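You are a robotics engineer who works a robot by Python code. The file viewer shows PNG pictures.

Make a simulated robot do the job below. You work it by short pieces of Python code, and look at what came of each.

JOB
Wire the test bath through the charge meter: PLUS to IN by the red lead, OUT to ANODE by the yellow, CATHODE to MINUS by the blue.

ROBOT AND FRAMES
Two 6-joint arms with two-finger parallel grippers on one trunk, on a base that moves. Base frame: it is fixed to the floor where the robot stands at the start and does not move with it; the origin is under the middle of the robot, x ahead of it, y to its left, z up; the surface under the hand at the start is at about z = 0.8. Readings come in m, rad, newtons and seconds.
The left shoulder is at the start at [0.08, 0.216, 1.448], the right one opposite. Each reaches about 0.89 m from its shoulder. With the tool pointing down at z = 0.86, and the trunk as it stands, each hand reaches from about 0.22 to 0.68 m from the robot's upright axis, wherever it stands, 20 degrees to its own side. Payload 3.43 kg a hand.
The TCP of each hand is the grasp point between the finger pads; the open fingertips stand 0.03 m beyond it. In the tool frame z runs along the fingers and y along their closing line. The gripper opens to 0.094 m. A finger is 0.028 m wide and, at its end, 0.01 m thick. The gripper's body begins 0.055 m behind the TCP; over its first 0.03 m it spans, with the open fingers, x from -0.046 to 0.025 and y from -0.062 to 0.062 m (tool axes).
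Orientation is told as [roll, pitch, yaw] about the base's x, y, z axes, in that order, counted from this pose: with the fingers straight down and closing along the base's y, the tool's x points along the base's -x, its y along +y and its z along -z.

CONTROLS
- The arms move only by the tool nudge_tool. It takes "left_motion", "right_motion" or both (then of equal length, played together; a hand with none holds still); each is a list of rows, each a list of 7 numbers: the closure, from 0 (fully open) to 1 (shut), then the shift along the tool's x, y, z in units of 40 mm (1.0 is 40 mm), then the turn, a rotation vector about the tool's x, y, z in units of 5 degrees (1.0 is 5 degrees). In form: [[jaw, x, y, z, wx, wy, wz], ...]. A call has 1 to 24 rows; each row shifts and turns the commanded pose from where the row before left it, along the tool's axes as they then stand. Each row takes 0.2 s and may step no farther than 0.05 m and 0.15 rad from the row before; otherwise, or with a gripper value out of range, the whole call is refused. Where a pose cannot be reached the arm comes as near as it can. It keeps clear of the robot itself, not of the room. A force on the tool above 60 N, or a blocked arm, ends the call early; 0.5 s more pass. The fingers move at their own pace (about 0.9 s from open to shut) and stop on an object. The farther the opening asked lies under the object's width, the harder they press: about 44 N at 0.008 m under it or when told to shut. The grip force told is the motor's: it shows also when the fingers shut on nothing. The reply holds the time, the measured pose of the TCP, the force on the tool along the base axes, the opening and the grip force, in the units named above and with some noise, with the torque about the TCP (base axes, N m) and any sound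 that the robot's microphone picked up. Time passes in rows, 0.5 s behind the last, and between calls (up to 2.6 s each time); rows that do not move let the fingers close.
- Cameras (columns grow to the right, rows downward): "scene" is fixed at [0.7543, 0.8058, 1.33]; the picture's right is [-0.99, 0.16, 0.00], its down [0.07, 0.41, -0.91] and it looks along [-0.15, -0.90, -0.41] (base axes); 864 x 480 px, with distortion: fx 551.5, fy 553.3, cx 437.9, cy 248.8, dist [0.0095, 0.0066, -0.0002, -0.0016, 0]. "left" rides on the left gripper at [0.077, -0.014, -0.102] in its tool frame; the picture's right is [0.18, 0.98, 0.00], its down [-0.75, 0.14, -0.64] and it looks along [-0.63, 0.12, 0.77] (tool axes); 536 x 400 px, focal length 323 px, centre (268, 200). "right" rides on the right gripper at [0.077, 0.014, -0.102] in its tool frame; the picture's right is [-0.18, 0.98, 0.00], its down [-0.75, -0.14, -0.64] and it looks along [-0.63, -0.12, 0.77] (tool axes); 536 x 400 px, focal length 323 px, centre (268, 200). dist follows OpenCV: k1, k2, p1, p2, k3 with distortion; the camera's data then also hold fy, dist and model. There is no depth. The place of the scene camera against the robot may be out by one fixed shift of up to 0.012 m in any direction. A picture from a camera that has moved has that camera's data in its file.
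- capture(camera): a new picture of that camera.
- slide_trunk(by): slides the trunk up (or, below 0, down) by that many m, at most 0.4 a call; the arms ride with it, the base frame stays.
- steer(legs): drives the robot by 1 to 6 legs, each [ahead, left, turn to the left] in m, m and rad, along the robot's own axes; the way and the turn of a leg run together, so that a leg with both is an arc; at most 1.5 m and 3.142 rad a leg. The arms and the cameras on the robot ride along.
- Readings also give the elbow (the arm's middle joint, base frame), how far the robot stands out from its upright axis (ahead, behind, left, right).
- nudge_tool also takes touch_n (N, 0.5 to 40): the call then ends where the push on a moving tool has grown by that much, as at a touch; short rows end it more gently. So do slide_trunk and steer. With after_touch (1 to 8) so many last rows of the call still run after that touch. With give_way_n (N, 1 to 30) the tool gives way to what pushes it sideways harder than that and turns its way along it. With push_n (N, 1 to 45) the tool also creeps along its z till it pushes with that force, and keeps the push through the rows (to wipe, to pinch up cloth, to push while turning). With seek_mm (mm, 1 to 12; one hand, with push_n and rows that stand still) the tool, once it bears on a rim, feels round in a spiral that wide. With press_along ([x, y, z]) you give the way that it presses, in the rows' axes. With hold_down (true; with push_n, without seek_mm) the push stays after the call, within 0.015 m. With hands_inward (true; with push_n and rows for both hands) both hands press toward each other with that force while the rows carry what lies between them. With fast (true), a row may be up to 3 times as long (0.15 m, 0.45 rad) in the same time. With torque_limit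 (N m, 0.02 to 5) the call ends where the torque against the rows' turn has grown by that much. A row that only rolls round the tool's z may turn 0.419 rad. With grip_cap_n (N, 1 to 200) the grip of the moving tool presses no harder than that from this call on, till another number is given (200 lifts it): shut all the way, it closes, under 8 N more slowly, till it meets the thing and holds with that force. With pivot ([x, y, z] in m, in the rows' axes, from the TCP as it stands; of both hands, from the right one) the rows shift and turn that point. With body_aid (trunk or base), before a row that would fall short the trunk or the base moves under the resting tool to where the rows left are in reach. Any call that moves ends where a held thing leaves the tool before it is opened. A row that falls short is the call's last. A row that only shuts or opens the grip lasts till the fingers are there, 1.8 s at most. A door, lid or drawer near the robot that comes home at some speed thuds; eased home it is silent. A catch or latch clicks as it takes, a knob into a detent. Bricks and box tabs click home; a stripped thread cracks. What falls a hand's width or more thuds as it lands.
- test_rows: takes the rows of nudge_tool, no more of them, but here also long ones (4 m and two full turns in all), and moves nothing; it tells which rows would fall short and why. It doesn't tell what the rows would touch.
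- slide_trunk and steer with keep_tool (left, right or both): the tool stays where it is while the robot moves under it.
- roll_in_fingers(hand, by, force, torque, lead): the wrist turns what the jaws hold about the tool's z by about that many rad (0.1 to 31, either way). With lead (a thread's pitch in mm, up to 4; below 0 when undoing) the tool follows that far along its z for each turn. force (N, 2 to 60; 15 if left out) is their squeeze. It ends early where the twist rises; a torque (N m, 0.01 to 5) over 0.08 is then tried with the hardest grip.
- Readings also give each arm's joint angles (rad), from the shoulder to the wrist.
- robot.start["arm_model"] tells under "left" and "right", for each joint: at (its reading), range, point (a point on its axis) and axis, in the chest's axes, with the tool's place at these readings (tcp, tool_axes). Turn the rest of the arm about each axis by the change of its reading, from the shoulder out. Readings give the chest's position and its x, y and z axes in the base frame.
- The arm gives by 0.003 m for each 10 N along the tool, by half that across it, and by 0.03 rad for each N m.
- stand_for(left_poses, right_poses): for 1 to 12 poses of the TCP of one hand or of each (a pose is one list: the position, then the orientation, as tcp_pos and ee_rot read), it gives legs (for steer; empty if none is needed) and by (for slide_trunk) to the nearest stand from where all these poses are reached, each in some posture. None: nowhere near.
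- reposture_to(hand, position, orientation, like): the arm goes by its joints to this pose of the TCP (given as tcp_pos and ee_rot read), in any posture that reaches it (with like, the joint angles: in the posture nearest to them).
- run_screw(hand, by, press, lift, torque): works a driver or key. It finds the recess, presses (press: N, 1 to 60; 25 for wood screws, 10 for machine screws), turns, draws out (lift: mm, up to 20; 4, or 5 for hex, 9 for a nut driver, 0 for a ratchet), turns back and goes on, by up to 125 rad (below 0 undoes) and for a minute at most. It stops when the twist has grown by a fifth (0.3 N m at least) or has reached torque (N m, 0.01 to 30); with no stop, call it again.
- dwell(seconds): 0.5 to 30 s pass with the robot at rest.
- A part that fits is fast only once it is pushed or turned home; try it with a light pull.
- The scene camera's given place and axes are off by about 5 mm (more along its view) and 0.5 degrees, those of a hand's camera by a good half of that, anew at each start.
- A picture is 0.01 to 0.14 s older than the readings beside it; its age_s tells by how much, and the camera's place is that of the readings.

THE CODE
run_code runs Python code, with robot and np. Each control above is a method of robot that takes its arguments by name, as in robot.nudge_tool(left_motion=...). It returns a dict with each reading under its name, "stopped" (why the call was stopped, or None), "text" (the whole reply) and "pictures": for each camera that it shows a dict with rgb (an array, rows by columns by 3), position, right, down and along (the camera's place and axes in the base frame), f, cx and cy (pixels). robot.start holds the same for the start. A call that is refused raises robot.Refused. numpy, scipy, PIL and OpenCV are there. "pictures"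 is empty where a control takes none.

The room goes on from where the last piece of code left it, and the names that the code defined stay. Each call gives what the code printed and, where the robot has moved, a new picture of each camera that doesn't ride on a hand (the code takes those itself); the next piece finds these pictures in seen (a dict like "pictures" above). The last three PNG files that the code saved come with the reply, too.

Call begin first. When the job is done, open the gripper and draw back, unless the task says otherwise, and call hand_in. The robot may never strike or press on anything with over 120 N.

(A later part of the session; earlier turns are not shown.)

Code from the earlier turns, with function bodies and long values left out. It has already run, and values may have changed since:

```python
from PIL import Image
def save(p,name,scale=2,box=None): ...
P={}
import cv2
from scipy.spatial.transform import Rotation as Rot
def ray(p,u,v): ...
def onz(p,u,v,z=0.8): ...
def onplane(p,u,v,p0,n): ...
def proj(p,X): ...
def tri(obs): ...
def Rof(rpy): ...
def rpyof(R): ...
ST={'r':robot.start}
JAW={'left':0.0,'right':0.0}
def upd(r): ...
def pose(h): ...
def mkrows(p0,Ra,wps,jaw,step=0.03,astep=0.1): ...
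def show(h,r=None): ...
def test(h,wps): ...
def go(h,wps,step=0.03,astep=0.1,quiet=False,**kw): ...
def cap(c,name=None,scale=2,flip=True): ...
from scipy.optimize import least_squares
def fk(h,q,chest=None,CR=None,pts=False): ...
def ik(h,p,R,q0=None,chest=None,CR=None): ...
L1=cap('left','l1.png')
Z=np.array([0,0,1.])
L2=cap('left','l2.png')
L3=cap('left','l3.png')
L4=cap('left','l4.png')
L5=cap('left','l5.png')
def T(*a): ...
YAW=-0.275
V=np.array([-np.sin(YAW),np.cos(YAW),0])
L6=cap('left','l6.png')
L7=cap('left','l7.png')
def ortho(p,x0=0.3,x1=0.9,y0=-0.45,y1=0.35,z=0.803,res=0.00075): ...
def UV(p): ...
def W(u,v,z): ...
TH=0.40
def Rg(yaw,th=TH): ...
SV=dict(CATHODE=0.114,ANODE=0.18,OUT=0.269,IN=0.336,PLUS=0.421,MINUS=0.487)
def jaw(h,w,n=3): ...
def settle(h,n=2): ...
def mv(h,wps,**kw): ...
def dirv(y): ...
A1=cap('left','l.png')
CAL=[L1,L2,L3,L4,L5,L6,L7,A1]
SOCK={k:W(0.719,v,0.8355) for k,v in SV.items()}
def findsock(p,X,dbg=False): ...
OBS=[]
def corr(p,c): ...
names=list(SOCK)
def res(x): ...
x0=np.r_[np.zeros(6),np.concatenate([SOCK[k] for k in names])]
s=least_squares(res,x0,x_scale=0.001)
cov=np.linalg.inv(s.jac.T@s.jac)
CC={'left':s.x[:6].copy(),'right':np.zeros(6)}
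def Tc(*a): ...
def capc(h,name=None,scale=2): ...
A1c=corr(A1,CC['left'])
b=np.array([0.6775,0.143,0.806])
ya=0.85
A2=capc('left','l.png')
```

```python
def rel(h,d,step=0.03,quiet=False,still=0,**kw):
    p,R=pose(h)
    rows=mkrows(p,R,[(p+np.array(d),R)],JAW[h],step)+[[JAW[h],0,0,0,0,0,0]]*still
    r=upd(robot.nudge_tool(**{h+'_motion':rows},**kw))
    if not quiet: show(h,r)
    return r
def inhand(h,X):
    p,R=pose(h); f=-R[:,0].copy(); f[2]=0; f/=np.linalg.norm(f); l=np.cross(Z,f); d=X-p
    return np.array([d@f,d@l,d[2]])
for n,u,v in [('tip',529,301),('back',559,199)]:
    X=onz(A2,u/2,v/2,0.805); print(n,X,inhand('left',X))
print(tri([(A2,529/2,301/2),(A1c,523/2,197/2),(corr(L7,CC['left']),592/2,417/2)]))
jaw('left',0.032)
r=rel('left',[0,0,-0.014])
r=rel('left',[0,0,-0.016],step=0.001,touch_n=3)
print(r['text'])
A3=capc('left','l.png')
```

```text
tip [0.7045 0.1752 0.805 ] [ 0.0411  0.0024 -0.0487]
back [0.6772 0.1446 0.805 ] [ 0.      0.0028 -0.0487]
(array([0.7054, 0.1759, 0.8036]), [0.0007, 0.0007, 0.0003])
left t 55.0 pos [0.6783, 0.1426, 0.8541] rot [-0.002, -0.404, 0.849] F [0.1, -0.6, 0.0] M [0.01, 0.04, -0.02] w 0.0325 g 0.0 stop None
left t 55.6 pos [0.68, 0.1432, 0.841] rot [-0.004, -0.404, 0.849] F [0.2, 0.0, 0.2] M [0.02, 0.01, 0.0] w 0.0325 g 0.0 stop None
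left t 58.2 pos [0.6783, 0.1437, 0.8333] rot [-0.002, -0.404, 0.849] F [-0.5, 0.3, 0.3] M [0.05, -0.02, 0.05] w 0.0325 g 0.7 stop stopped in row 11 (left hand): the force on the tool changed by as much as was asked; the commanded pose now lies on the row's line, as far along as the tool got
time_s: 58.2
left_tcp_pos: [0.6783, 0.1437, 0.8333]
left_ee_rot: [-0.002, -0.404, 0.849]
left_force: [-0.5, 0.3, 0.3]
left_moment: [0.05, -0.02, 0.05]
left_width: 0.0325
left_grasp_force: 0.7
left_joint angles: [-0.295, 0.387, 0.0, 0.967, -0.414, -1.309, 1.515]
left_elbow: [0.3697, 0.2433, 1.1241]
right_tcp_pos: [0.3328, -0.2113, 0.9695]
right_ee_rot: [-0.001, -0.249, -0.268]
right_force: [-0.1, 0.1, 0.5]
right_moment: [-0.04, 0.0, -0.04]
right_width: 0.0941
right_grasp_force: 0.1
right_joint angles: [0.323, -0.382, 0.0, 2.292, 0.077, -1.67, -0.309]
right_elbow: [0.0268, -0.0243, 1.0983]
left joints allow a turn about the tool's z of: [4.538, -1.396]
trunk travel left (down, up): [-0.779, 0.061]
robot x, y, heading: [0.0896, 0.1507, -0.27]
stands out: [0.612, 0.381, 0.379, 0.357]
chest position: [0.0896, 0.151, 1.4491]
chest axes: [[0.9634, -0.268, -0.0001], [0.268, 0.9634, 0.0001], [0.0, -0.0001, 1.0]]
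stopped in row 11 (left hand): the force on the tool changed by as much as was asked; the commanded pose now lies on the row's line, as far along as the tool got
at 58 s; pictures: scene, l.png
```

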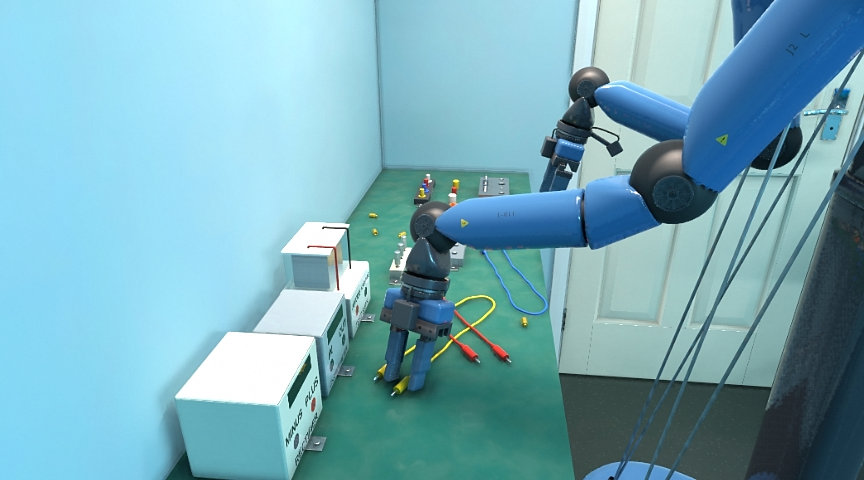

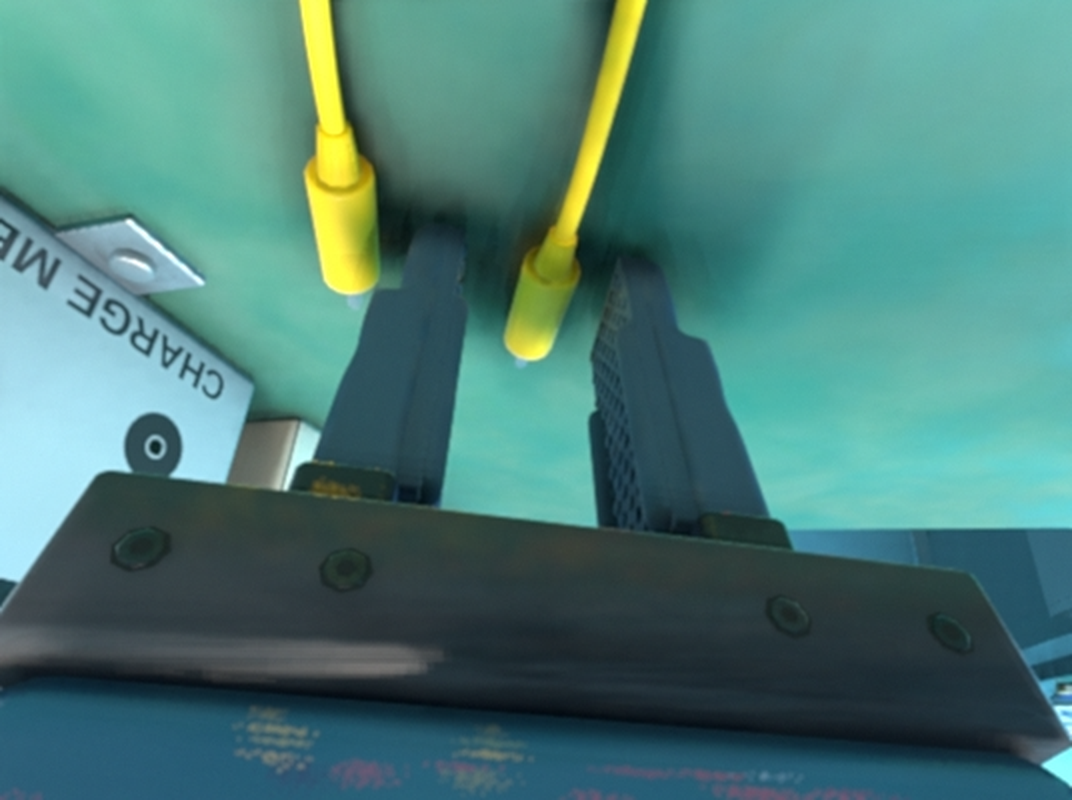

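```python
r=jaw('left',0.0,n=4)
r=settle('left')
show('left')
A4=capc('left','l.png')
r=rel('left',[0,0,0.015],step=0.005,still=2)
A5=capc('left','l2.png')
S=cap('scene'); save(S,'s.png',5,(350,290,540,420))
```

```text
left t 60.3 pos [0.6783, 0.1438, 0.8333] rot [-0.002, -0.404, 0.849] F [1.0, 0.3, 2.1] M [0.03, 0.02, -0.03] w 0.0103 g 43.8 stop None
left t 60.7 pos [0.6783, 0.1437, 0.8333] rot [0.0, -0.406, 0.849] F [0.9, 1.7, 1.4] M [0.0, 0.0, 0.0] w 0.0103 g 44.4 stop None
left t 62.0 pos [0.6776, 0.1425, 0.8479] rot [-0.002, -0.404, 0.849] F [0.0, 0.0, -0.2] M [0.03, -0.01, -0.01] w 0.0103 g 43.8 stop None
at 62 s; pictures: scene, l.png, l2.png, s.png
```

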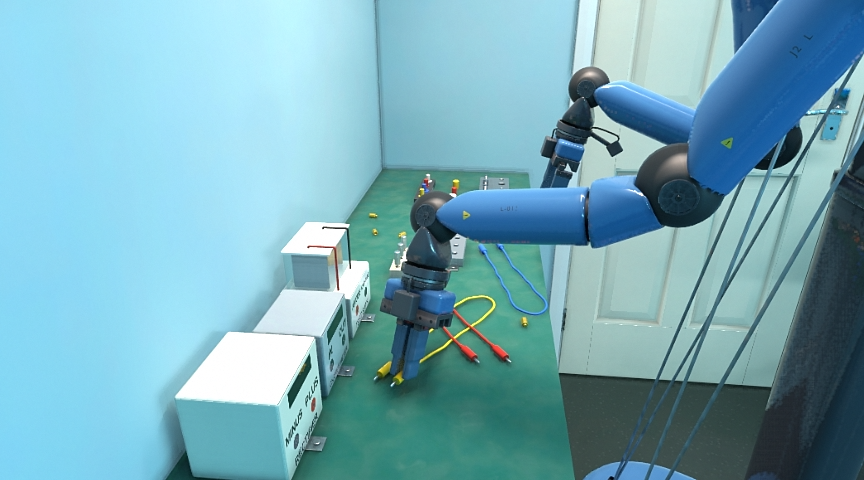

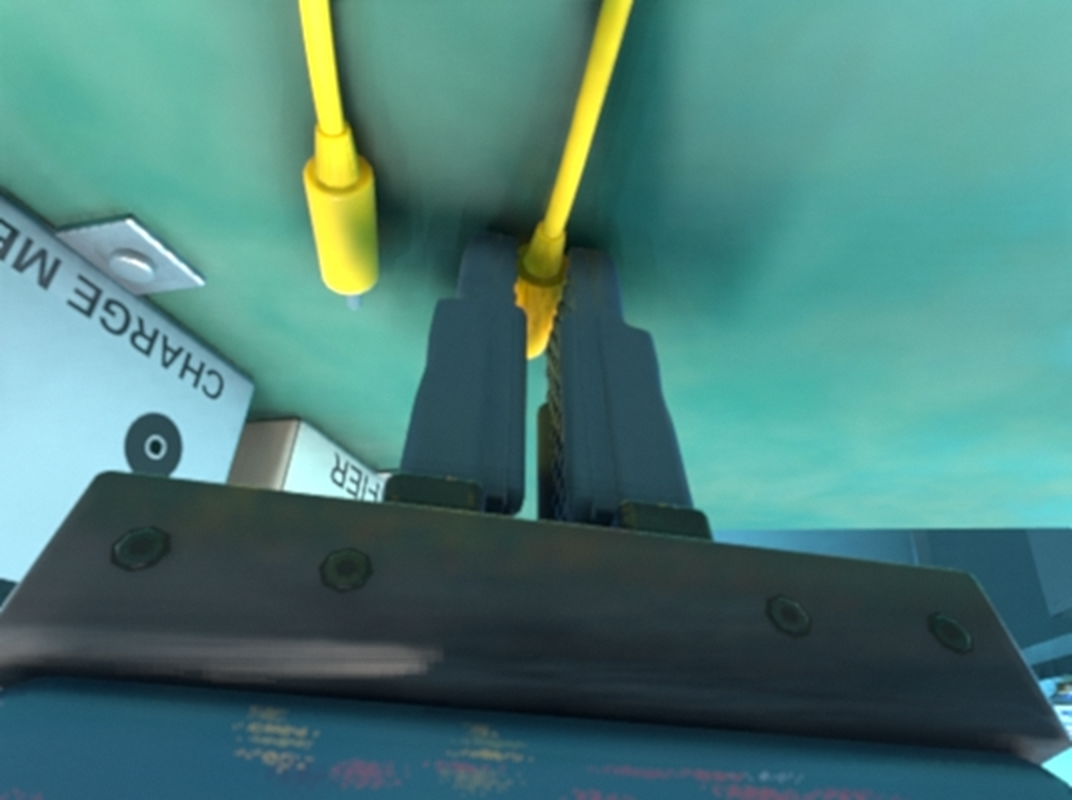

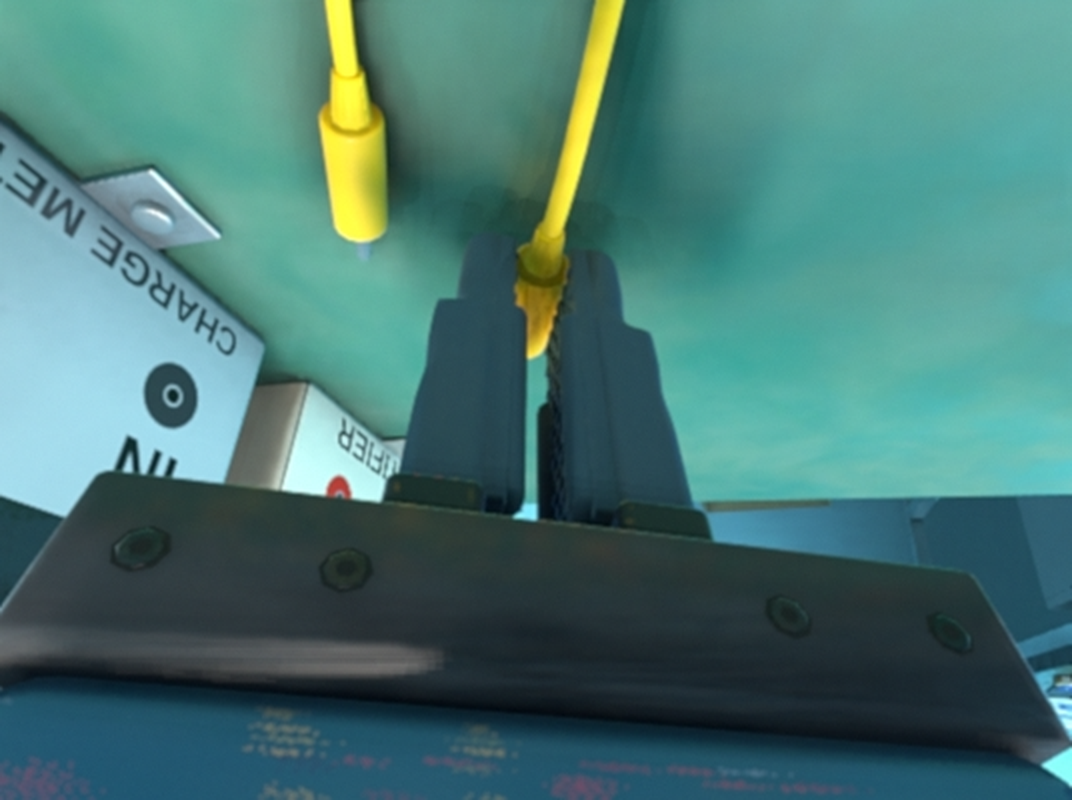

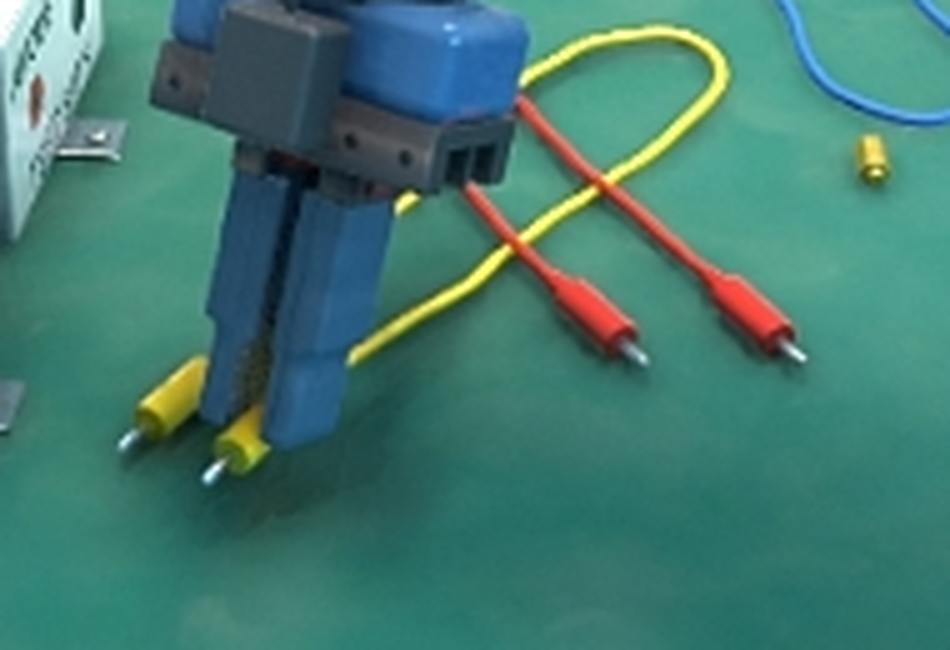

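```python
def smap(name='map.png',p=None,u0=0.36,u1=0.76,v0=-0.25,v1=0.55,res=0.00075,z=0.803):
    p=p or cap('scene')
    Rz=Rot.from_euler('z',-YAW).as_matrix(); q=dict(p)
    for k in ('position','right','down','along'): q[k]=Rz@np.array(p[k])
    Image.fromarray(ortho(q,u0,u1,v0,v1,z,res)).save(name)
r=mv('left',[(W(0.58,0.35,0.843),Rg(1.15)),(W(0.545,0.385,0.843),Rg(1.4))],step=0.012,astep=0.06)
A5=capc('left','l.png')
smap()
```

```text
left t 65.3 pos [0.6288, 0.2236, 0.8418] rot [0.003, -0.4, 1.403] F [-0.8, -0.2, -0.7] M [-0.02, -0.01, 0.0] w 0.0103 g 44.0 stop None
at 65 s; pictures: scene, l.png, map.png
```

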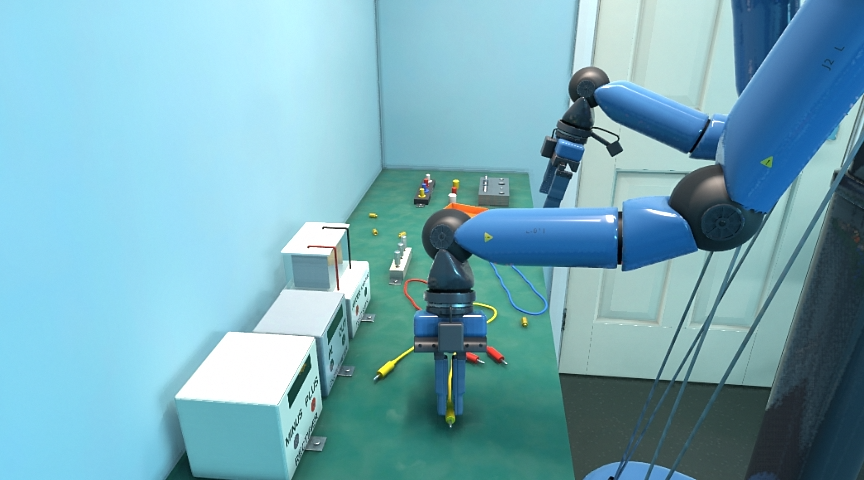

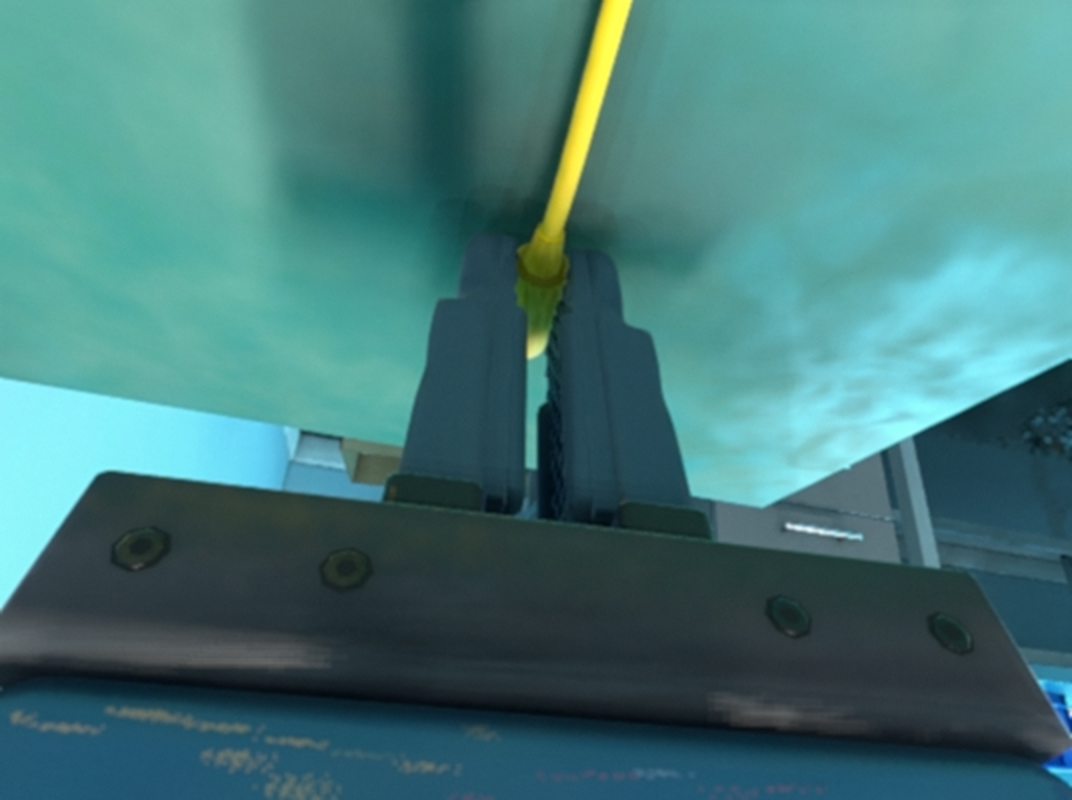

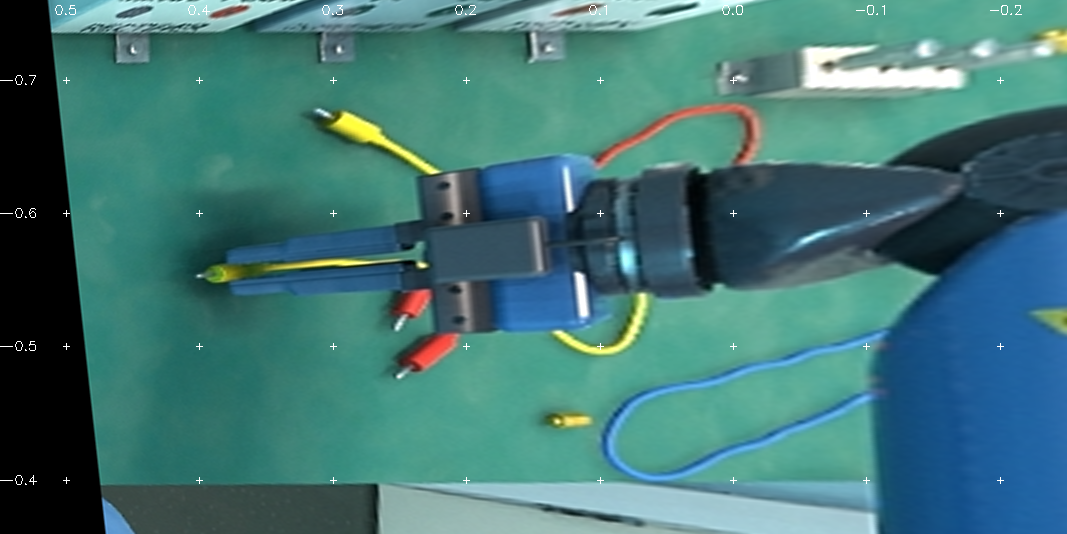

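```python
lc=lambda p:corr(p,CC['left'])
pts=[(Tc((L1,428,374),(L2,362,157),(L3,20,92),(L5,557,198))[0],(738/2,635/2)),
(Tc((A1,203,85),(L1,675,395),(L2,765,208),(L3,465,152),(L4,200,113))[0],(160+752/4,200+681/4)),
(Tc((L3,872,208),(L4,620,170))[0],(160+628/4,200+972/4)),
(SOCK['MINUS'],(160+545/4,200+964/4)),(SOCK['PLUS'],(160+613/4,200+819/4)),(SOCK['IN'],(160+687/4,200+660/4)),(SOCK['OUT'],(160+735/4,200+560/4)),(SOCK['ANODE'],(160+789/4,200+442/4)),(SOCK['CATHODE'],(160+823/4,200+368/4)),
(np.array([0.7062,0.176,0.804]),(360+160/5,210+926/5)),(np.array([0.7275,0.1344,0.804]),(360+74/5,210+848/5)),(np.array([0.5612,0.1202,0.804]),(360+598/5,210+761/5)),(onz(lc(L6),824/2,174/2,0.804),(360+754/5,210+759/5))]
S0=P['scene']
f=lambda c:np.r_[np.concatenate([proj(corr(S0,c),X)-np.array(q) for X,q in pts])/0.7,c[:3]/0.01,c[3:]/0.01]
s=least_squares(f,np.zeros(6),x_scale=0.001); CC['scene']=s.x; print(s.x,np.round(s.fun[:-6]*0.7,1))
_smap=smap
def smap(name='map.png',**k): _smap(name,corr(cap('scene'),CC['scene']),**k)
def setdown(h,w=0.03,up=0.07):
    z=pose(h)[0][2]
    if z>0.838: rel(h,[0,0,0.838-z],step=0.01,quiet=True)
    rel(h,[0,0,-0.007],step=0.001,touch_n=3)
    jaw(h,w,n=4)
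    rel(h,[0,0,up],step=0.015)
setdown('left')
r=mv('left',[(W(0.52,0.55,0.95),Rg(0.8))])
smap()
```

```text
[ 0.0139  0.0104  0.009   0.     -0.0004  0.013 ] [ 1.2 -1.1 -0.9  0.   2.2 -2.   0.2  0.3  0.4 -0.3 -0.6  0.4 -0.4 -0.2 -0.4  0.  -0.2 -0.1 -1.6  1.8 -1.4  0.9  1.1 -0.   0.3  0.2]
left t 67.7 pos [0.63, 0.2225, 0.8321] rot [0.003, -0.4, 1.403] F [-0.2, -0.2, 0.2] M [0.04, -0.05, -0.02] w 0.0103 g 44.2 stop None
left t 69.0 pos [0.6299, 0.2224, 0.8321] rot [0.003, -0.4, 1.403] F [-0.2, 0.2, 0.9] M [-0.01, 0.0, -0.01] w 0.0299 g 0.0 stop None
left t 70.4 pos [0.6287, 0.223, 0.9036] rot [0.001, -0.4, 1.403] F [0.1, 0.7, -0.5] M [0.01, -0.02, 0.01] w 0.0299 g 0.0 stop None
left t 73.0 pos [0.6485, 0.3892, 0.9487] rot [-0.001, -0.401, 0.803] F [0.2, 0.0, 0.1] M [-0.01, 0.0, 0.0] w 0.0299 g 0.1 stop None
at 73 s; pictures: scene, map.png
```

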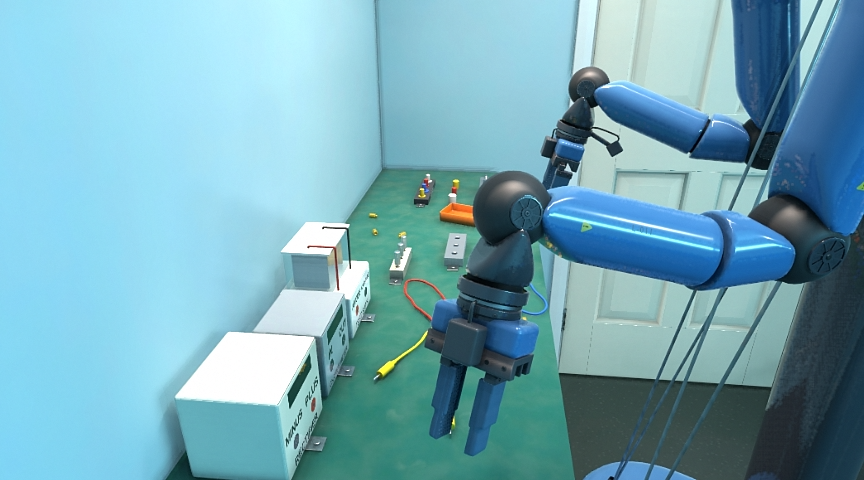

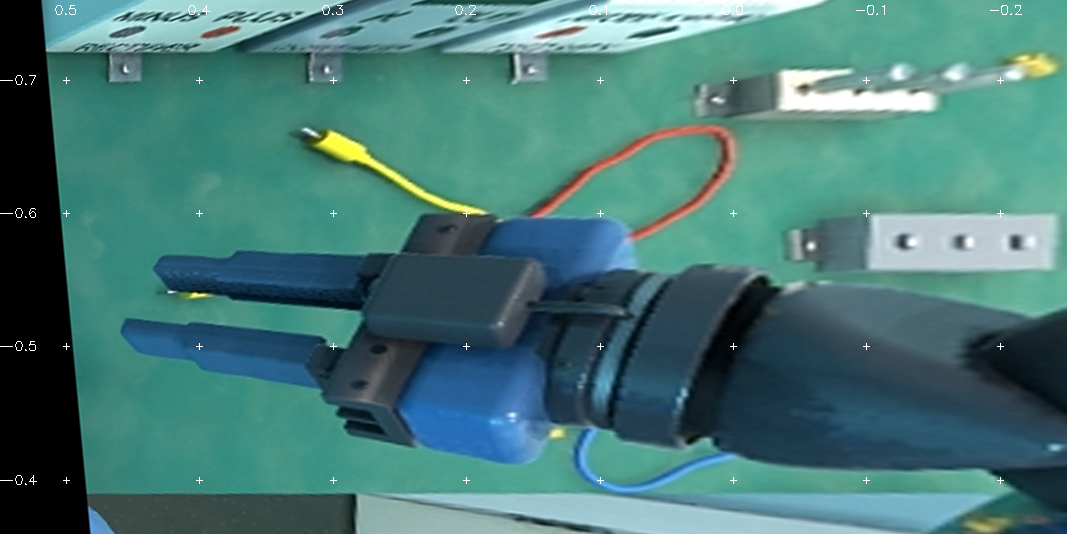

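```python
def parkL(): return mv('left',[(W(0.36,0.48,0.96),Rg(YAW,0.3))])
parkL(); smap()
```

```text
left t 75.8 pos [0.5038, 0.3663, 0.9607] rot [0.01, -0.311, -0.124] F [0.2, -1.1, 0.3] M [0.03, -0.02, -0.01] w 0.0299 g 0.1 stop None
  ERR [-0.027  -0.0021 -0.0007]
at 76 s; pictures: scene, map.png
```

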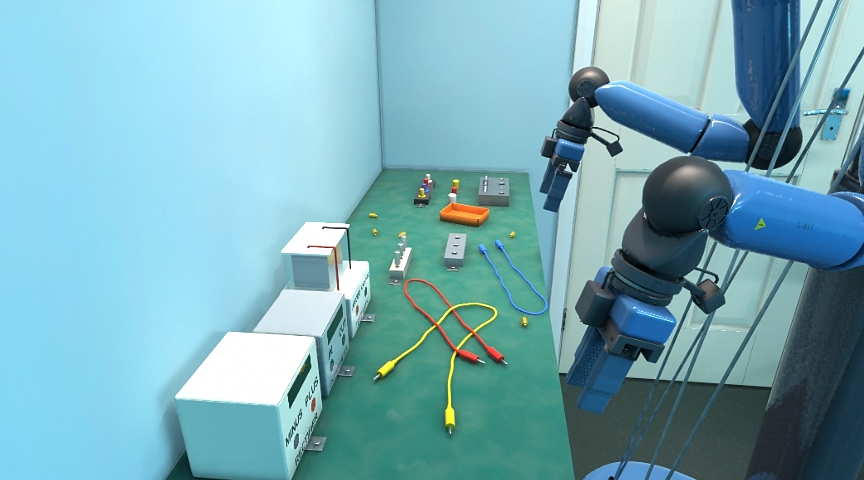

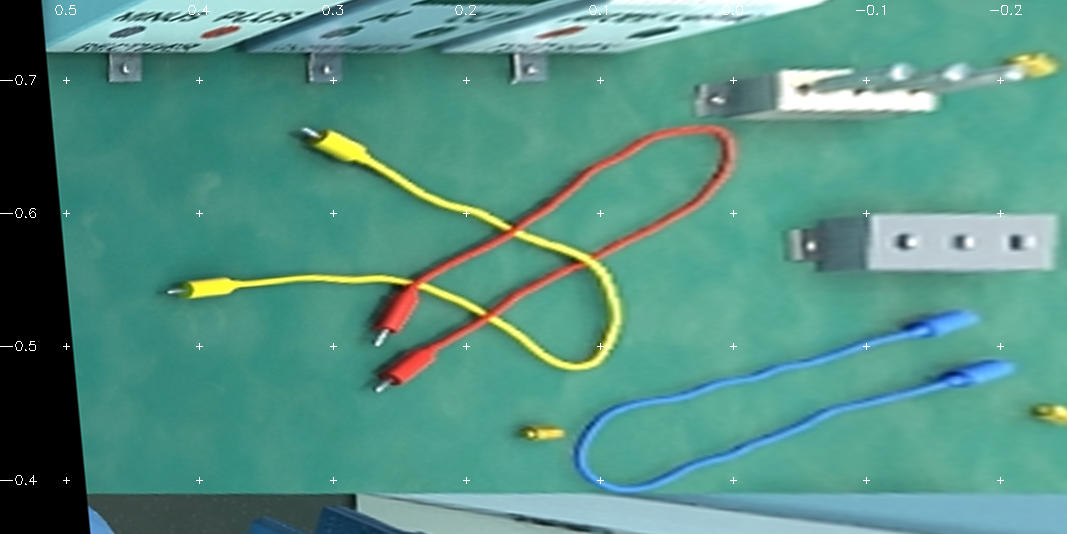

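```python
print(ST['r']['left_joint angles'])
r=mv('left',[(W(0.48,0.42,0.94),Rg(0.0,0.35))])
print(ST['r']['left_joint angles'])
r=mv('left',[(W(0.642,0.278,0.90),Rg(0.8))])
r=mv('left',[(W(0.642,0.278,0.865),Rg(0.8))])
A=capc('left','l.png')
```

```text
[0.435, -0.368, 0.0, 2.241, 0.077, -1.573, -0.276]
left t 77.6 pos [0.5757, 0.2753, 0.9388] rot [-0.003, -0.349, 0.002] F [-0.8, -0.1, -0.9] M [0.03, 0.04, -0.02] w 0.0299 g 0.1 stop None
[0.061, -0.18, 0.0, 2.018, -0.07, -1.496, 0.204]
left t 80.5 pos [0.6934, 0.094, 0.9013] rot [-0.004, -0.397, 0.803] F [0.1, 0.5, -1.0] M [0.0, -0.01, -0.02] w 0.0299 g 0.0 stop None
left t 81.9 pos [0.6924, 0.0925, 0.8638] rot [-0.001, -0.405, 0.801] F [0.1, -0.9, 0.0] M [0.0, -0.01, 0.02] w 0.0299 g 0.1 stop None
at 82 s; pictures: scene, l.png
```

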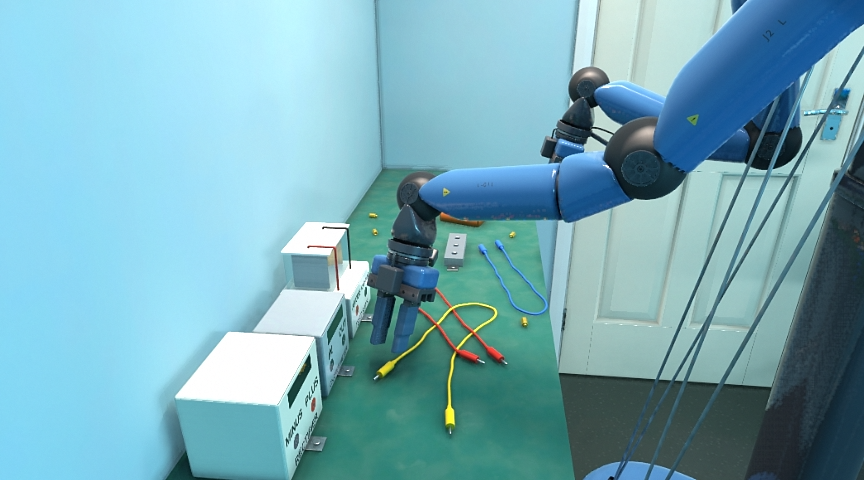

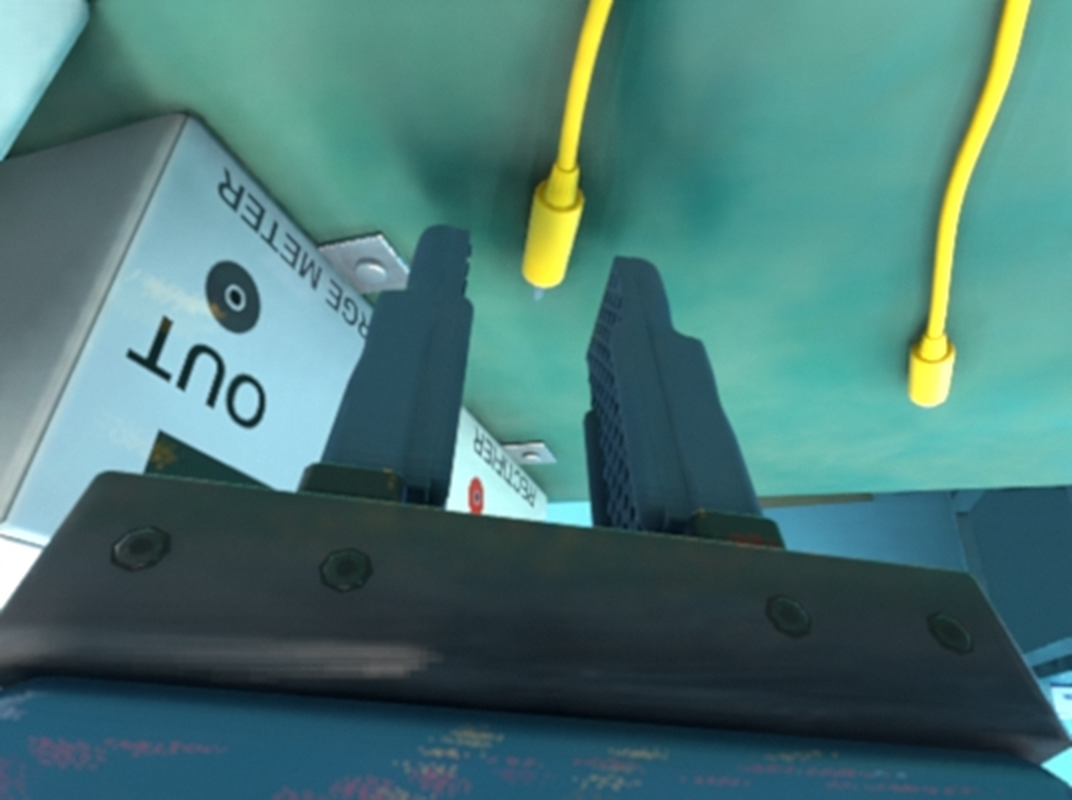

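```python
def plugpose(p,back,tip,z=0.8055):
    b_=onz(p,back[0]/2,back[1]/2,z); t_=onz(p,tip[0]/2,tip[1]/2,z)
    y=np.arctan2(*(t_-b_)[[1,0]]); print('back',b_,UV(b_),'yaw',y,'len',np.linalg.norm(t_-b_)); return b_,y
def pick(h,b,y,fwd=0.0,th=TH,w=0.03):
    JAW[h]=1-w/0.094
    t=b+fwd*dirv(y); t[2]=0.848
    mv(h,[(t,Rg(y,th))],step=0.01,astep=0.05)
    t[2]=0.839
    mv(h,[(t,Rg(y,th))],step=0.005)
    r=rel(h,[0,0,-0.010],step=0.001,touch_n=3)
    return r
def close(h):
    jaw(h,0.0,n=5)
b,y=plugpose(A,(558,200),(538,299))
pick('left',b,y); close('left')
rel('left',[0,0,0.007],step=0.005)
r=mv('left',[(W(0.62,0.29,0.84),Rg(1.05)),(W(0.595,0.293,0.84),Rg(1.25))],step=0.01,astep=0.05)
setdown('left')
def parkL(): return mv('left',[(W(0.48,0.42,0.94),Rg(0.3,0.35)),(W(0.40,0.47,0.96),Rg(0,0.3))])
parkL(); smap()
```

```text
back [0.6979 0.1016 0.8055] [0.6441 0.2873 0.8055] yaw 0.8572373165702657 len 0.04239318261134999
left t 83.3 pos [0.6986, 0.1001, 0.8488] rot [0.005, -0.398, 0.854] F [0.0, 0.9, -0.2] M [-0.04, 0.01, -0.02] w 0.0299 g 0.1 stop None
left t 84.6 pos [0.6985, 0.1039, 0.8395] rot [-0.003, -0.402, 0.857] F [-0.5, 0.4, -0.3] M [0.01, 0.03, 0.01] w 0.0299 g 0.0 stop None
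left t 87.0 pos [0.6992, 0.1023, 0.8327] rot [-0.001, -0.402, 0.856] F [0.5, 0.3, 1.0] M [0.02, 0.01, 0.02] w 0.0299 g 0.1 stop stopped in row 9 (left hand): the force on the tool changed by as much as was asked; the commanded pose now lies on the row's line, as far along as the tool got
left t 88.5 pos [0.6993, 0.1021, 0.8327] rot [-0.001, -0.402, 0.856] F [-0.1, 0.3, 0.6] M [0.06, 0.0, 0.0] w 0.0107 g 43.2 stop None
left t 89.3 pos [0.699, 0.1022, 0.8392] rot [-0.001, -0.402, 0.856] F [-0.3, -0.2, -0.3] M [0.0, 0.0, -0.02] w 0.0107 g 44.2 stop None
left t 91.7 pos [0.6519, 0.1215, 0.8396] rot [-0.001, -0.398, 1.252] F [-1.0, 0.2, 0.0] M [0.0, 0.01, -0.01] w 0.0107 g 43.9 stop None
left t 94.8 pos [0.6519, 0.1208, 0.8327] rot [-0.001, -0.4, 1.252] F [0.0, 0.0, 1.9] M [0.08, -0.02, 0.01] w 0.0107 g 44.0 stop stopped in row 8 (left hand): the force on the tool changed by as much as was asked; the commanded pose now lies on the row's line, as far along as the tool got
left t 96.0 pos [0.6519, 0.1205, 0.8327] rot [-0.001, -0.398, 1.252] F [-0.1, 0.0, -0.1] M [-0.02, 0.02, 0.03] w 0.0298 g 0.0 stop None
left t 97.4 pos [0.6521, 0.121, 0.9035] rot [-0.001, -0.398, 1.252] F [0.2, -0.1, -0.3] M [0.01, 0.02, -0.02] w 0.0298 g 0.0 stop None
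left t 101.0 pos [0.5122, 0.3418, 0.9598] rot [0.002, -0.295, -0.002] F [0.6, 0.5, 0.3] M [-0.02, -0.01, 0.02] w 0.0298 g 0.1 stop None
at 101 s; pictures: scene, map.png
```

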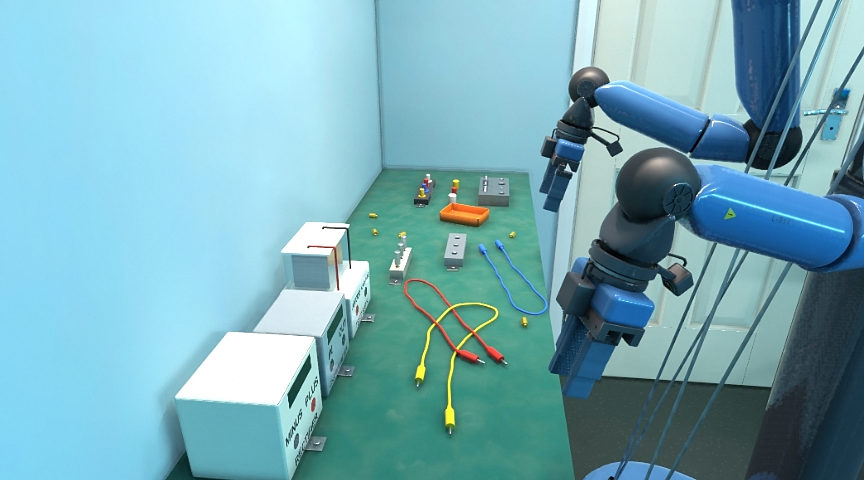

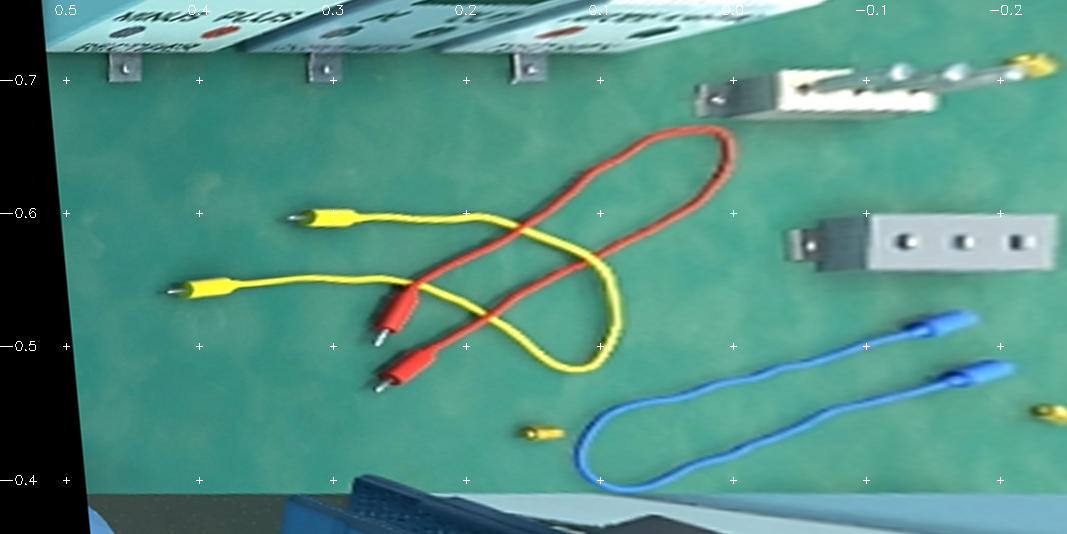

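```python
for y in (1.95,2.1,2.2,2.3,2.4):
    for z in (0.833,0.865,0.9):
        print(y,z,[ (np.round(q[3:],2),round(e,3)) for q,e in (ik('left',W(0.538,0.243,z),Rg(y),[0,0.3,0,1.3,0,-1.7,2.5]),ik('right',W(0.538,0.243,z),Rg(y),[0,0.3,0,1.3,0,-1.7,-1.5]))])
r=mv('left',[(W(0.46,0.26,0.90),Rg(YAW,0.1))])
A=capc('left','l.png')
```

```text
1.95 0.833 [(array([ 0.74, -0.19, -1.62,  2.67]), 0.0), (array([ 0.67,  0.4 , -1.33, -1.88]), 0.0)]
1.95 0.865 [(array([ 0.94, -0.19, -1.76,  2.64]), 0.0), (array([ 0.88,  0.39, -1.47, -1.82]), 0.0)]
1.95 0.9 [(array([ 1.09, -0.2 , -1.89,  2.61]), 0.0), (array([ 1.05,  0.39, -1.6 , -1.77]), 0.0)]
2.1 0.833 [(array([ 0.69, -0.14, -1.62,  2.79]), 0.0), (array([ 0.53,  0.39, -1.33, -2.04]), 0.0)]
2.1 0.865 [(array([ 0.9 , -0.14, -1.77,  2.77]), 0.0), (array([ 0.79,  0.38, -1.49, -1.97]), 0.0)]
2.1 0.9 [(array([ 1.06, -0.15, -1.9 ,  2.75]), 0.0), (array([ 0.98,  0.38, -1.63, -1.92]), 0.0)]
2.2 0.833 [(array([ 0.67, -0.11, -1.62,  2.87]), 0.0), (array([ 0.39,  0.38, -1.3 , -2.14]), 0.0)]
2.2 0.865 [(array([ 0.88, -0.11, -1.77,  2.86]), 0.0), (array([ 0.73,  0.36, -1.5 , -2.06]), 0.0)]
2.2 0.9 [(array([ 1.05, -0.12, -1.9 ,  2.84]), 0.0), (array([ 0.93,  0.36, -1.64, -2.01]), 0.0)]
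2.3 0.833 [(array([ 0.65, -0.08, -1.62,  2.95]), 0.0), (array([ 0.22,  0.36, -1.24, -2.25]), 0.002)]
2.3 0.865 [(array([ 0.87, -0.08, -1.77,  2.94]), 0.0), (array([ 0.66,  0.34, -1.5 , -2.16]), 0.0)]
2.3 0.9 [(array([ 1.04, -0.08, -1.91,  2.93]), 0.0), (array([ 0.87,  0.34, -1.65, -2.11]), 0.0)]
2.4 0.833 [(array([ 0.64, -0.04, -1.62,  3.  ]), 0.006), (array([ 0.22,  0.34, -1.26, -2.33]), 0.006)]
2.4 0.865 [(array([ 0.86, -0.04, -1.77,  3.  ]), 0.004), (array([ 0.58,  0.32, -1.5 , -2.25]), 0.0)]
2.4 0.9 [(array([ 1.03, -0.05, -1.91,  3.  ]), 0.003), (array([ 0.82,  0.32, -1.66, -2.2 ]), 0.0)]
left t 103.6 pos [0.5149, 0.1266, 0.9003] rot [0.0, -0.105, -0.268] F [0.4, -0.2, 0.3] M [0.01, -0.03, 0.01] w 0.0298 g 0.0 stop None
at 104 s; pictures: scene, l.png
```

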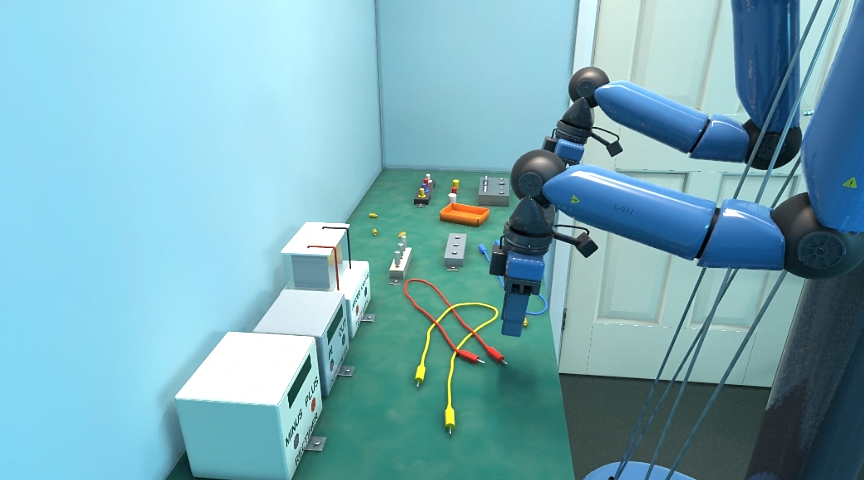

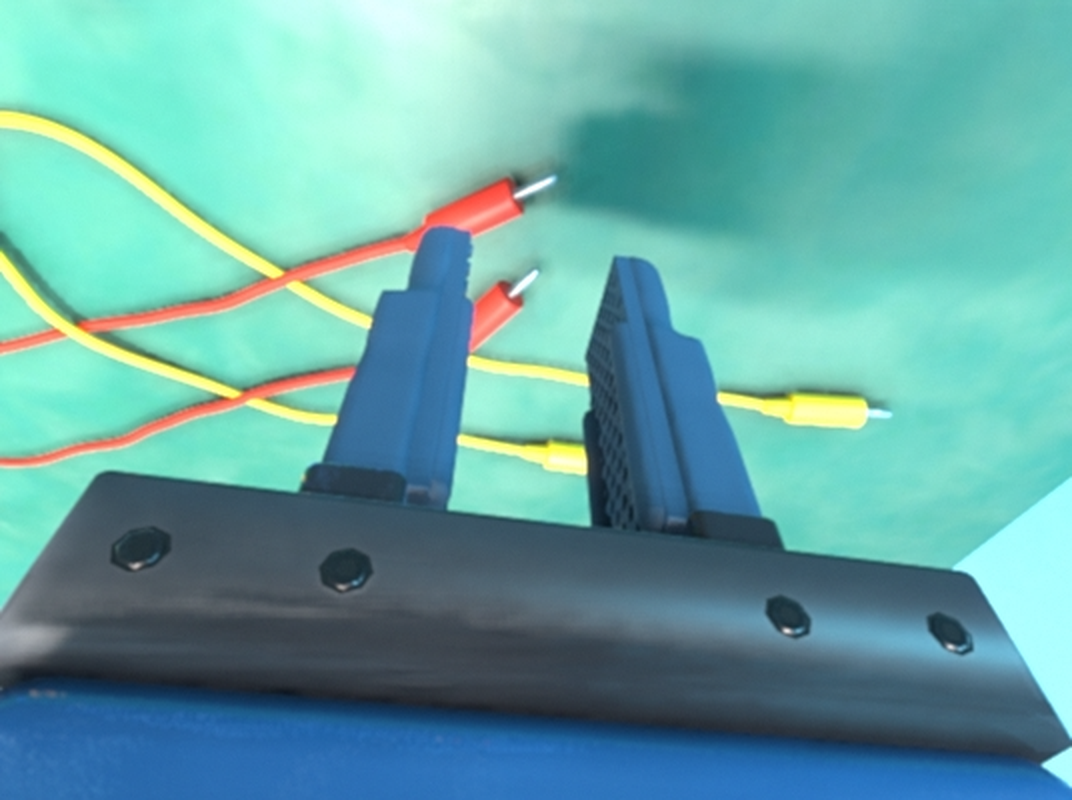

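```python
r=mv('left',[(W(0.538,0.245,0.90),Rg(2.25))])
r=mv('left',[(W(0.538,0.245,0.865),Rg(2.25))])
print(ST['r']['left_joint angles'])
B=capc('left','l.png')
save(B,'z.png',5,(190,30,360,190))
```

```text
left t 110.5 pos [0.5836, 0.0902, 0.8994] rot [0.011, -0.402, 2.24] F [-0.2, 0.1, 0.3] M [0.02, 0.03, 0.02] w 0.0298 g 0.3 stop None
left t 111.8 pos [0.5839, 0.0899, 0.8636] rot [-0.007, -0.398, 2.255] F [0.2, -0.7, 0.3] M [0.0, 0.01, -0.02] w 0.0298 g 0.2 stop None
[-0.377, 0.496, 0.0, 0.894, -0.101, -1.775, 2.902]
at 112 s; pictures: scene, l.png, z.png
```

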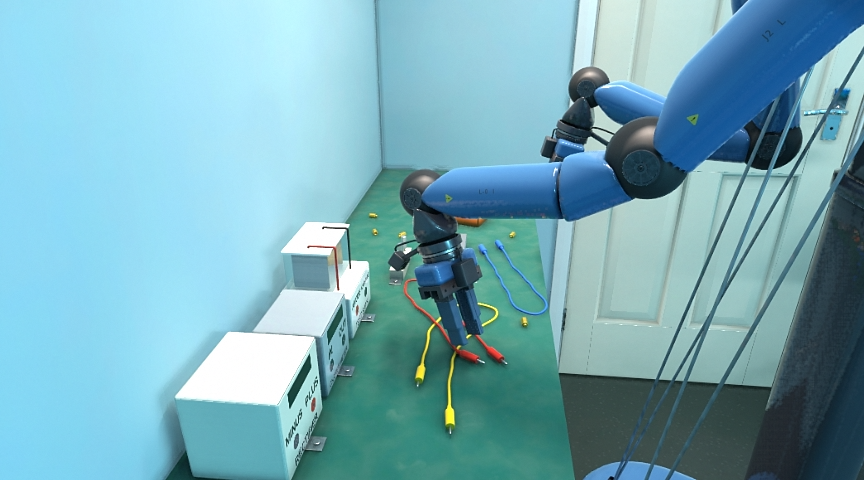

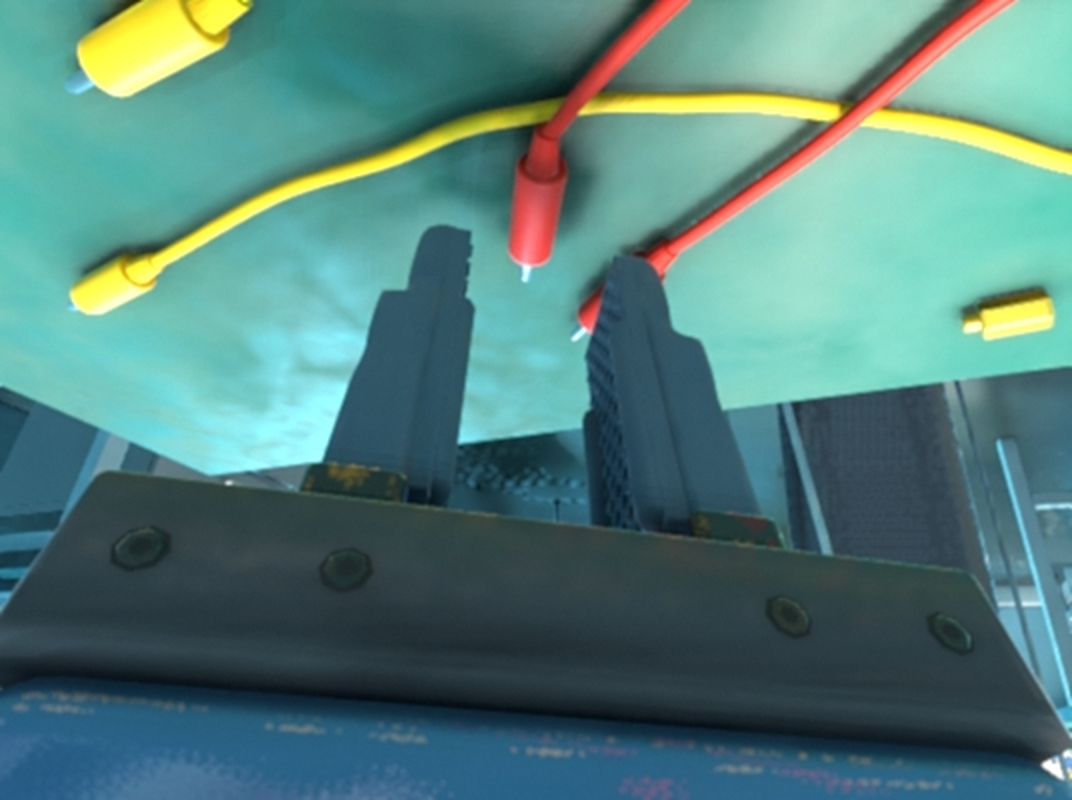

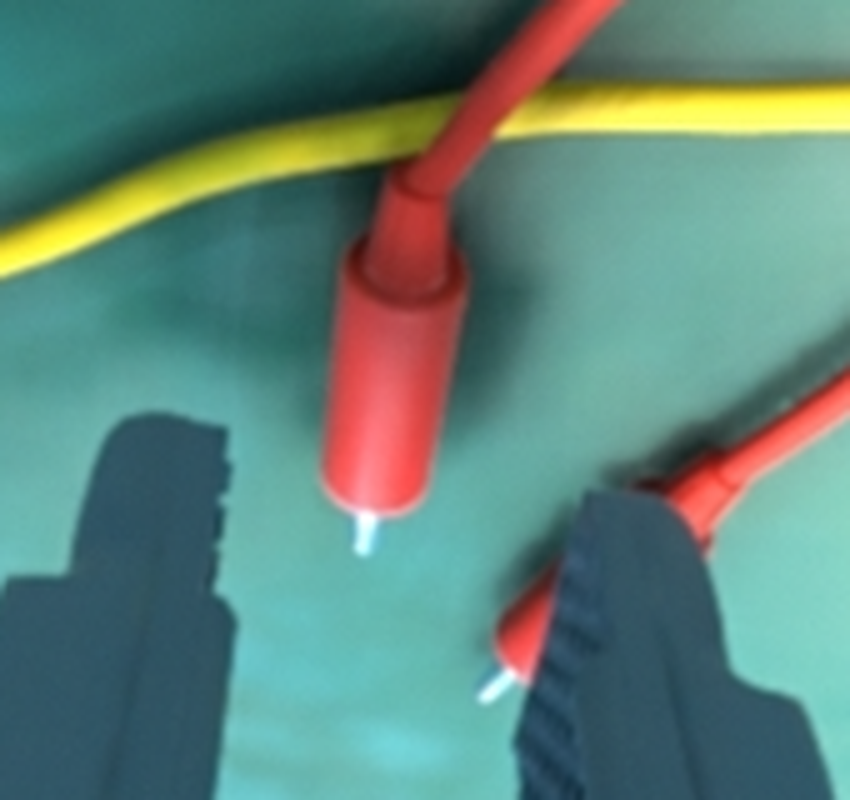

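```python
b,y=plugpose(B,(190*2+405*0.4,60+268*0.4),(190*2+363*0.4,60+552*0.4))
print(tri([(B,190+363/5,30+552/5),(A,538/2,271/2)]))
for q in [(450,133),(480,122),(520,116),(600,104)]:
    X=onz(B,q[0]/2,q[1]/2,0.8025); d=X-b; print(d@dirv(y),d@dirv(y+np.pi/2))
pick('left',b,min(y,2.3),fwd=0.0,w=0.027)
C=capc('left','l.png')
```

```text
back [0.5826 0.0901 0.8055] [0.5362 0.2449 0.8055] yaw 2.3192705929487554 len 0.04394687697747935
(array([0.5523, 0.1228, 0.805 ]), [0.0, 0.0])
-0.0036558777315994274 -0.022193056388101897
-0.007872957921667353 -0.015322627324566039
-0.010966797169382793 -0.006431341486451585
-0.016884840796706595 0.010576335150859791
left t 113.3 pos [0.583, 0.0897, 0.8484] rot [0.005, -0.403, 2.298] F [-0.3, 0.4, -0.8] M [0.0, 0.03, -0.03] w 0.0266 g 0.0 stop None
left t 114.5 pos [0.5815, 0.0897, 0.8403] rot [0.001, -0.396, 2.299] F [-0.2, 0.3, 0.6] M [0.0, -0.02, -0.02] w 0.0266 g 0.0 stop None
left t 116.6 pos [0.5824, 0.0893, 0.835] rot [-0.001, -0.396, 2.299] F [-0.7, 0.0, 0.9] M [0.01, -0.05, -0.01] w 0.0266 g 0.1 stop stopped in row 8 (left hand): the force on the tool changed by as much as was asked; the commanded pose now lies on the row's line, as far along as the tool got
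at 117 s; pictures: scene, l.png
```

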